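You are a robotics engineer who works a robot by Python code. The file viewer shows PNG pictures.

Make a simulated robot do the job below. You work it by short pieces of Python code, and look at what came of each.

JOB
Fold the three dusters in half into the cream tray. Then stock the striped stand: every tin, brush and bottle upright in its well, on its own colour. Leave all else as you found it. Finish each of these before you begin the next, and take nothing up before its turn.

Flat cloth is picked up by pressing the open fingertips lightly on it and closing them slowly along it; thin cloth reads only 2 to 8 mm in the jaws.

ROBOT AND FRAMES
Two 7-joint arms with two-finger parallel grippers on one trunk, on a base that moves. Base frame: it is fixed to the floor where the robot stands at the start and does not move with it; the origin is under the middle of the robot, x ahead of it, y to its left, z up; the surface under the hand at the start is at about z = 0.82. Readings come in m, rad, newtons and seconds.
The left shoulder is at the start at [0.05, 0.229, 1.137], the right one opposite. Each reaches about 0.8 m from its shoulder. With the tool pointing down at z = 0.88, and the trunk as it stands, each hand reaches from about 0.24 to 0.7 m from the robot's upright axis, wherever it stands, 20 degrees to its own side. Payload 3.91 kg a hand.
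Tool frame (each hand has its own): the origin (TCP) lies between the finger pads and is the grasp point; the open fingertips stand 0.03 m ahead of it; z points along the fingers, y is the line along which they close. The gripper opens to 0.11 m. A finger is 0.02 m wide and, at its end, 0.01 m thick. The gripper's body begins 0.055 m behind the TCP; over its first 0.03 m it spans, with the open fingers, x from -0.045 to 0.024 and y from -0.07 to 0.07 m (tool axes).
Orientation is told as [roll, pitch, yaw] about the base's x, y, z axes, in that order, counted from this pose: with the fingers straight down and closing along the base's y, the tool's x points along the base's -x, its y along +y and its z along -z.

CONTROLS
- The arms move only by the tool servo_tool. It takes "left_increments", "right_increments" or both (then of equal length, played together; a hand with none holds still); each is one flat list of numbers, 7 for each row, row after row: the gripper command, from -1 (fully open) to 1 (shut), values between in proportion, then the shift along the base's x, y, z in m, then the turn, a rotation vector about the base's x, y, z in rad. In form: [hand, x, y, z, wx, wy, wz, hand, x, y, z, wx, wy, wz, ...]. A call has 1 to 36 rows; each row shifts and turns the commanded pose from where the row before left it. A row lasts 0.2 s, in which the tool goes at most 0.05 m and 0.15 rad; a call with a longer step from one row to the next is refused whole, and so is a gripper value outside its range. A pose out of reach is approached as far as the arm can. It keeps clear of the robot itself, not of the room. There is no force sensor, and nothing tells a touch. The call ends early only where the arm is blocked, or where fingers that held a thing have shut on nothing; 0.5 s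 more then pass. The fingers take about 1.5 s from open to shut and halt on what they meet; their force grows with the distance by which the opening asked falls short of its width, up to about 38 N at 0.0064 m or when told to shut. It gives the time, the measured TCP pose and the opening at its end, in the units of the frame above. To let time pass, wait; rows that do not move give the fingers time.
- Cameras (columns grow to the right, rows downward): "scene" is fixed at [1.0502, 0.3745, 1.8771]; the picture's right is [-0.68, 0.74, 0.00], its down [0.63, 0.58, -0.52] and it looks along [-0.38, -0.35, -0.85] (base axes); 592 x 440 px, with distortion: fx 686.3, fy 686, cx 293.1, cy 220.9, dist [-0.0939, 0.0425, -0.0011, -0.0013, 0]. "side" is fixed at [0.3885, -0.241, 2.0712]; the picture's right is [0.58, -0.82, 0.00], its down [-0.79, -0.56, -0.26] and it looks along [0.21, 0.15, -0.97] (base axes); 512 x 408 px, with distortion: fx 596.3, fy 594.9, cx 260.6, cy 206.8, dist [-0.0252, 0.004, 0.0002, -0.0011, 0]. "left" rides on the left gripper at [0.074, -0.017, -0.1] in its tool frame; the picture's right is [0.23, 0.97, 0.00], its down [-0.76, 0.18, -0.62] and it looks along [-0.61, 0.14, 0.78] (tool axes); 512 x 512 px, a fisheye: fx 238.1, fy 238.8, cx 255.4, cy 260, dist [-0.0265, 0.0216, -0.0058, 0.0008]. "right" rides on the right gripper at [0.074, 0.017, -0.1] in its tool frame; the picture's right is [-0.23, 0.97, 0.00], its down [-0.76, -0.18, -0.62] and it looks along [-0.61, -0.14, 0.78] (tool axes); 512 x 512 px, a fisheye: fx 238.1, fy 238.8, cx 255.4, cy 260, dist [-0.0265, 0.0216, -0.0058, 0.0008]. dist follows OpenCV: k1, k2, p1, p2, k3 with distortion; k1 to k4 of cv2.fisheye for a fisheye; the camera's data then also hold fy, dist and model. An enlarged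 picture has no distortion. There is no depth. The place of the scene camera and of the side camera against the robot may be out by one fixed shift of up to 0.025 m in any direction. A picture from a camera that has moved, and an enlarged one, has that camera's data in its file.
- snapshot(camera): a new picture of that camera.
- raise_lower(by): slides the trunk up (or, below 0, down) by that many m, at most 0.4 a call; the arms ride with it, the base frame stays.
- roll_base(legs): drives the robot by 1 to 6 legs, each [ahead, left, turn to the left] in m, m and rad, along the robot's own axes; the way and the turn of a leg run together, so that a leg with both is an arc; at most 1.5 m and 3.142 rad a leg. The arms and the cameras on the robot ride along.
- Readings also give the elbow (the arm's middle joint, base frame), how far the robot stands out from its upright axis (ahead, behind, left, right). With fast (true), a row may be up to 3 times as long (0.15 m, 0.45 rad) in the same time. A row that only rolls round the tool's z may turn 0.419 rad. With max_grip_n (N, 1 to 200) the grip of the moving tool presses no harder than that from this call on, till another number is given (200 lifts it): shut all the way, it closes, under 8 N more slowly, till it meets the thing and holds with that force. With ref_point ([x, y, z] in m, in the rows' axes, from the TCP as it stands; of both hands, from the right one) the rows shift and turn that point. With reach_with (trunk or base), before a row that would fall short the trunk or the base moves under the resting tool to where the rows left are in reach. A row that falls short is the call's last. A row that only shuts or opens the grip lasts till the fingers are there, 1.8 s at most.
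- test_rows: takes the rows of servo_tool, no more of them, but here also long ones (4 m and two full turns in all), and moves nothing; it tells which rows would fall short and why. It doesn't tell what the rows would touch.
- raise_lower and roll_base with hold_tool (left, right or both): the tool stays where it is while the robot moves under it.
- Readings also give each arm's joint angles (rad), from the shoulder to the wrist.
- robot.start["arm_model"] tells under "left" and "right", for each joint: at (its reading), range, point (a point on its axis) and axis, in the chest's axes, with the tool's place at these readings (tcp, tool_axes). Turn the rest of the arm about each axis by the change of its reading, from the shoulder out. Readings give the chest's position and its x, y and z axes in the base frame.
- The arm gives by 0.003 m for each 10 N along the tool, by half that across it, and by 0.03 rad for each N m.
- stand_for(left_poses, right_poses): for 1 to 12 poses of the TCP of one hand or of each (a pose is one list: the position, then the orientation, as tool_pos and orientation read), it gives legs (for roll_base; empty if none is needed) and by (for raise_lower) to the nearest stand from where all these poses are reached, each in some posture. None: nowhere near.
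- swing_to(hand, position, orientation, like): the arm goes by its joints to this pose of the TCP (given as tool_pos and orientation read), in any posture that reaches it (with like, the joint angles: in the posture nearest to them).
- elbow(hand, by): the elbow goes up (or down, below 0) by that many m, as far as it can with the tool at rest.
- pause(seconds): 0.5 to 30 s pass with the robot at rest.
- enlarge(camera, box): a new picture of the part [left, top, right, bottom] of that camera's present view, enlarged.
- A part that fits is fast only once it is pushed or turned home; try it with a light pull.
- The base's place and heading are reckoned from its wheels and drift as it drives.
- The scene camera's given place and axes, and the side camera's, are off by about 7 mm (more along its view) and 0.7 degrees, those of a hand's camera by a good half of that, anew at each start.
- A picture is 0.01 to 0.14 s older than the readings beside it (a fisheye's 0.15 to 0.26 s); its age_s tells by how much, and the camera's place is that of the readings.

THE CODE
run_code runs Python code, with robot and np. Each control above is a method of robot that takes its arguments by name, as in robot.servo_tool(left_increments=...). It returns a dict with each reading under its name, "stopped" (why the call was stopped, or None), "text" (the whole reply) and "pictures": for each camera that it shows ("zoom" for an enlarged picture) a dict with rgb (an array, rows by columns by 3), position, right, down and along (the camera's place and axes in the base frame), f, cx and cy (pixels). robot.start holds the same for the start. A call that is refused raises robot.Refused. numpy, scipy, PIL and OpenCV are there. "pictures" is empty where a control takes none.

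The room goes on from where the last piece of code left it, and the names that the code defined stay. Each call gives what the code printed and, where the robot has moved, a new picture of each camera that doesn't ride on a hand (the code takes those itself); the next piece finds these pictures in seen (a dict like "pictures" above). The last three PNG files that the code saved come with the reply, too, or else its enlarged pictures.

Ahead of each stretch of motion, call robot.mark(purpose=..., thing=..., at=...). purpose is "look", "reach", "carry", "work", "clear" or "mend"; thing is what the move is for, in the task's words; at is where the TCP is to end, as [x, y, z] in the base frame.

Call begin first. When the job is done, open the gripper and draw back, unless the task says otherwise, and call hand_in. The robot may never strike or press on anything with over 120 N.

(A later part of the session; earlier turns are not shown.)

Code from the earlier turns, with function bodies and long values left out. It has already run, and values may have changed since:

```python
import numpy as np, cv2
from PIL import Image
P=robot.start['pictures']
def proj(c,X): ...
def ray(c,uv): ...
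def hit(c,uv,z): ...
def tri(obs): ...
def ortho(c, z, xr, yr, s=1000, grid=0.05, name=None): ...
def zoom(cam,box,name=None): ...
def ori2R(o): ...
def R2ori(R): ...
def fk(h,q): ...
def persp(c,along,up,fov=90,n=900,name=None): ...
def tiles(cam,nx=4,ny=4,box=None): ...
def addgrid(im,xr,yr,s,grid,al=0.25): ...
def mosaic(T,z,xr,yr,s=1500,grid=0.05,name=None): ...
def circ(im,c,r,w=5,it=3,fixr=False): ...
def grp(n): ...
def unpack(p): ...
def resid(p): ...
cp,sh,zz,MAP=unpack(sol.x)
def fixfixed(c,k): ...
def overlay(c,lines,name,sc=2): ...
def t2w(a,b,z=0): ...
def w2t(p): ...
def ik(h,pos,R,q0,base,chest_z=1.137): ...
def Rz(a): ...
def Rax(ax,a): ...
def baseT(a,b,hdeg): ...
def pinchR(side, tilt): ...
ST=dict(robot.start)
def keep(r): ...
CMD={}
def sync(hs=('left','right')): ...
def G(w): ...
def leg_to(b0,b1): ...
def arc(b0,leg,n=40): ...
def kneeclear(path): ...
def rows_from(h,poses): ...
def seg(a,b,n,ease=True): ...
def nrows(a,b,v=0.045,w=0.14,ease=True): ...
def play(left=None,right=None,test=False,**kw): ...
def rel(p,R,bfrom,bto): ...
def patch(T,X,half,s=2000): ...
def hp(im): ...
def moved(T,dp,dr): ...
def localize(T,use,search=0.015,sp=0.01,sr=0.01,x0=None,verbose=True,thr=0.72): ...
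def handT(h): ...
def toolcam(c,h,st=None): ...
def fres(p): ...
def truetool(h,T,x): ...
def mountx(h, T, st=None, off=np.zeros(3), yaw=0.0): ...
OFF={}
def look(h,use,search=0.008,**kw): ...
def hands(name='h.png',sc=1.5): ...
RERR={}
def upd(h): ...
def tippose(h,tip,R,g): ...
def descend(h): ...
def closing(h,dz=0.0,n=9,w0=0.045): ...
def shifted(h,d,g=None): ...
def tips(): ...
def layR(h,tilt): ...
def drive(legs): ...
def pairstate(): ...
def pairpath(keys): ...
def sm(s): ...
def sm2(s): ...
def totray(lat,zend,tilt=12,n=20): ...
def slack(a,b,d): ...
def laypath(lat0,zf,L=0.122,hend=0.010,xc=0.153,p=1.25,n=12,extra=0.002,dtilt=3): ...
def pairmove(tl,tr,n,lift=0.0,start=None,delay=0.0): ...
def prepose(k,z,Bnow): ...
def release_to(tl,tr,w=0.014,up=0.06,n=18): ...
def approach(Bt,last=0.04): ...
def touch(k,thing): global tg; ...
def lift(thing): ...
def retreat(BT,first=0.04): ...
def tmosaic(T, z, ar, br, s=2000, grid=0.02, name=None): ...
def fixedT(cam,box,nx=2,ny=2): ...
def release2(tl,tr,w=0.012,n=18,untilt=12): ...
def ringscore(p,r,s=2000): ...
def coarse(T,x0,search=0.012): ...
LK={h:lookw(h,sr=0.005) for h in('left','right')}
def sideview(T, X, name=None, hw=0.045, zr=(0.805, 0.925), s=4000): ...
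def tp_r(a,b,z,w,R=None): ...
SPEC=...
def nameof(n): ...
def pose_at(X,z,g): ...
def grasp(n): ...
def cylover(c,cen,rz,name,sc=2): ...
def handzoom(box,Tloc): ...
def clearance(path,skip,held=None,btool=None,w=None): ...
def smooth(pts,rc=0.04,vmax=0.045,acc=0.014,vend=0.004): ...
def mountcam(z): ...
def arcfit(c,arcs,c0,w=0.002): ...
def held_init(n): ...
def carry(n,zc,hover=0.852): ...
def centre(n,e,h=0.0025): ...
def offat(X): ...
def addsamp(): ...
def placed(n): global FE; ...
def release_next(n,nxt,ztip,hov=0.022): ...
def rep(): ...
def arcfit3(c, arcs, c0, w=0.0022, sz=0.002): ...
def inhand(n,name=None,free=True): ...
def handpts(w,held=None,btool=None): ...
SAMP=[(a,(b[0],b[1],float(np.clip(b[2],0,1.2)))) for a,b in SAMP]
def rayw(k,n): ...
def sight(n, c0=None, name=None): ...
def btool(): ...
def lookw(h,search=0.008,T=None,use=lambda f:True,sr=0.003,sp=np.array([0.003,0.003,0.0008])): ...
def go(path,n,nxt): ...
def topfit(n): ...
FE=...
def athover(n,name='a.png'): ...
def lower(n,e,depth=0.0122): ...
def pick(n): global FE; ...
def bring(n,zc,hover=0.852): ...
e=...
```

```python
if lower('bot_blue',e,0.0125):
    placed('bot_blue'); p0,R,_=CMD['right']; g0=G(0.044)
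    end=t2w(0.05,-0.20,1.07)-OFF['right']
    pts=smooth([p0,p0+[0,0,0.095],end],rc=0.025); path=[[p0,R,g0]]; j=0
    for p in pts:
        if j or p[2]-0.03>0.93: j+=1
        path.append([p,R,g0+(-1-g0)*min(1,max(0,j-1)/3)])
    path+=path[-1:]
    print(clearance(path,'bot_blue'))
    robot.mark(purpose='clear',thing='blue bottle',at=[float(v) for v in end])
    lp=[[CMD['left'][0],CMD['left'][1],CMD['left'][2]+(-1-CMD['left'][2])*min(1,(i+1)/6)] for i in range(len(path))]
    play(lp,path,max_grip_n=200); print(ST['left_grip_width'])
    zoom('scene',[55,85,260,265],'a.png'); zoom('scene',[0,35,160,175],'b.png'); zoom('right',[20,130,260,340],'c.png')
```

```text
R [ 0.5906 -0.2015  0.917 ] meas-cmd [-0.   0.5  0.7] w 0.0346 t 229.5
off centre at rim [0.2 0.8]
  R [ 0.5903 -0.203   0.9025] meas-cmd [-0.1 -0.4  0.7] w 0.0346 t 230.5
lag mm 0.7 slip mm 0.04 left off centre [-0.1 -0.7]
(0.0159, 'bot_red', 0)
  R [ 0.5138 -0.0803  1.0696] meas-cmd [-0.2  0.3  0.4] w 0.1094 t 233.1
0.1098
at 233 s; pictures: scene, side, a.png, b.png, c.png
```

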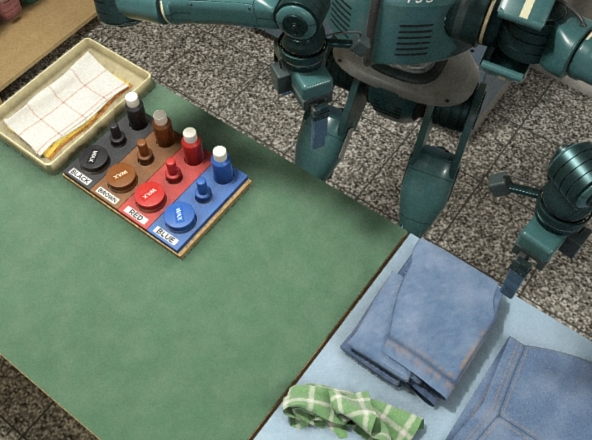

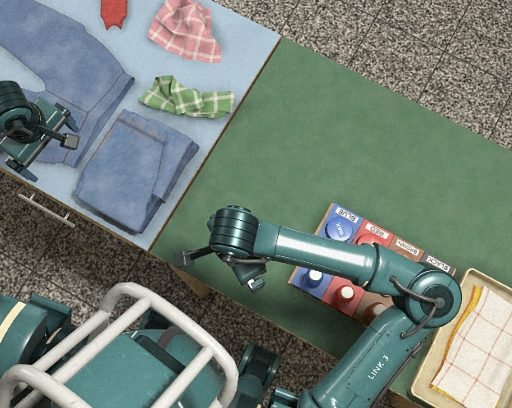

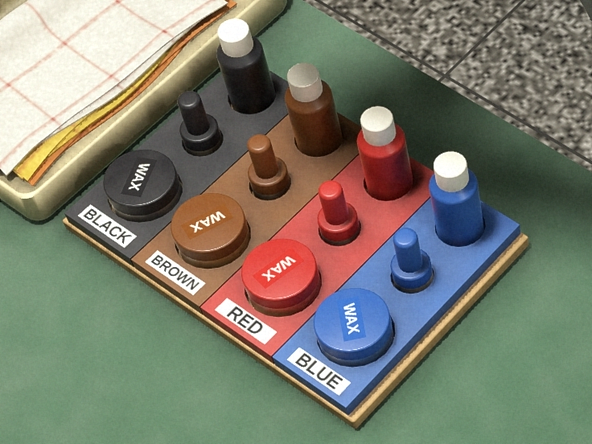

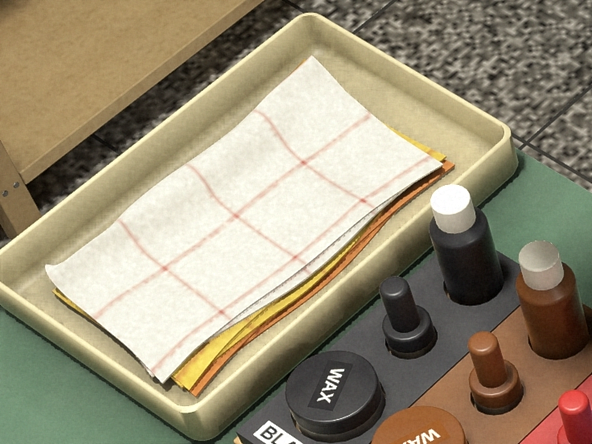

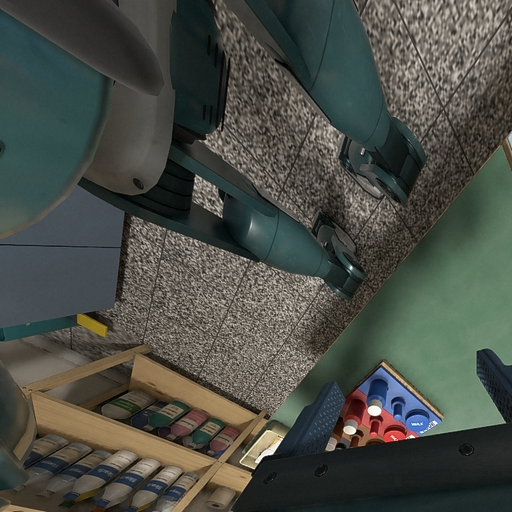

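```python
z=fixfixed(zoom('scene',[70,85,245,245]),'sc'); L=[]
for k,(r_,h) in dict(tin=(0.0266,0.0308),br=(0.0076,0.0618),bot=(0.0117,0.0871)).items():
    for col in('black','brown','red','blue'):
        W=MAP[SPEC[k]['well']+col]; L.append(([[W[0]+r_*np.cos(t),W[1]+r_*np.sin(t),0.833+h] for t in np.linspace(0,2*np.pi,60)],(0,255,0)))
overlay(z,L,'a.png',2)
a=robot.snapshot(camera='scene')['pictures']['scene']['rgb']; b=robot.snapshot(camera='side')['pictures']['side']['rgb']
d=[np.dstack([x.mean(2),y.mean(2),y.mean(2)]).astype(np.uint8)[:408] for x,y in((a,P['scene']['rgb']),(b,P['side']['rgb']))]
Image.fromarray(np.hstack(d)).save('b.png')
```

```text
at 233 s; pictures: a.png, b.png
```

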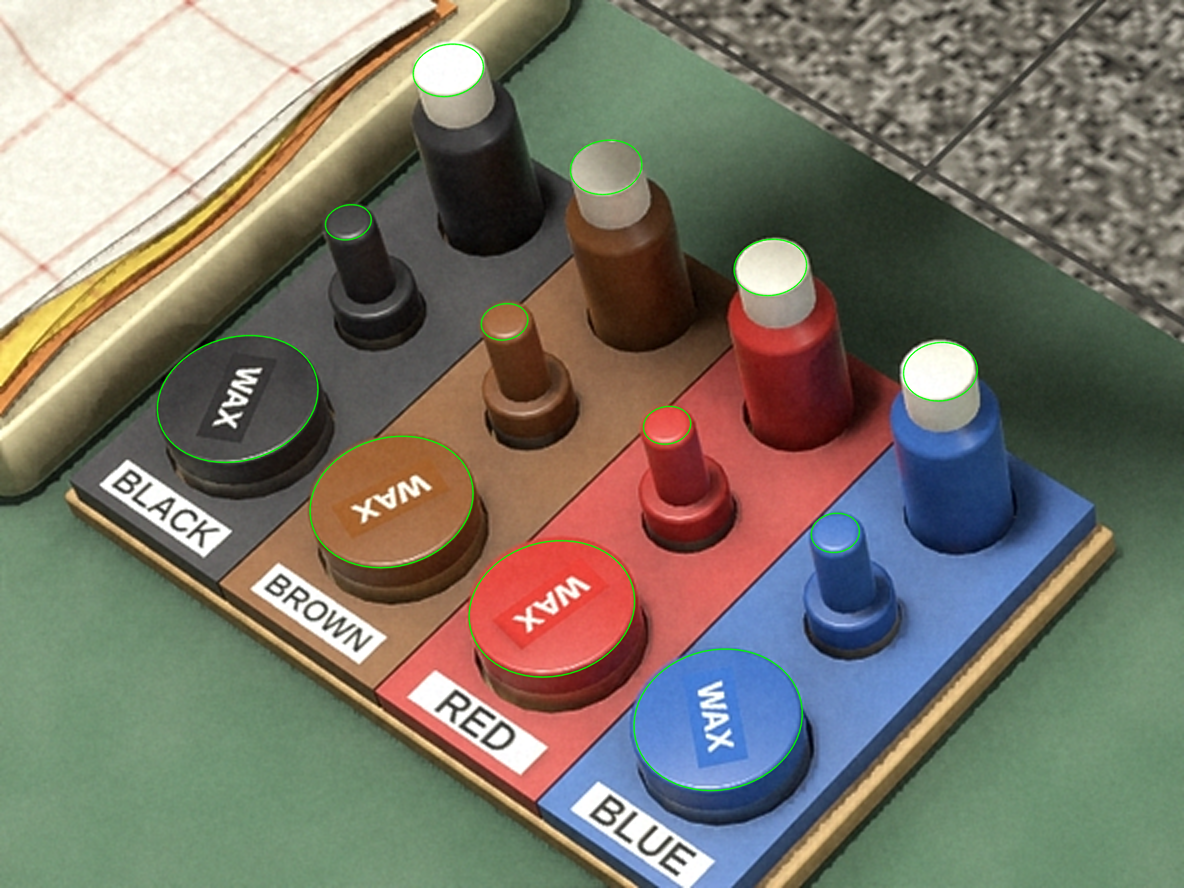

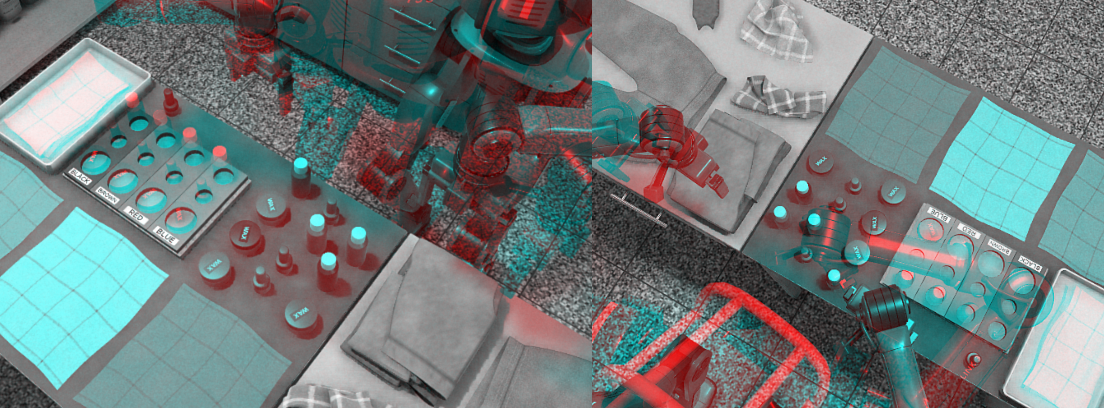

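Request:
hand_in()

```text
Handed in.
```

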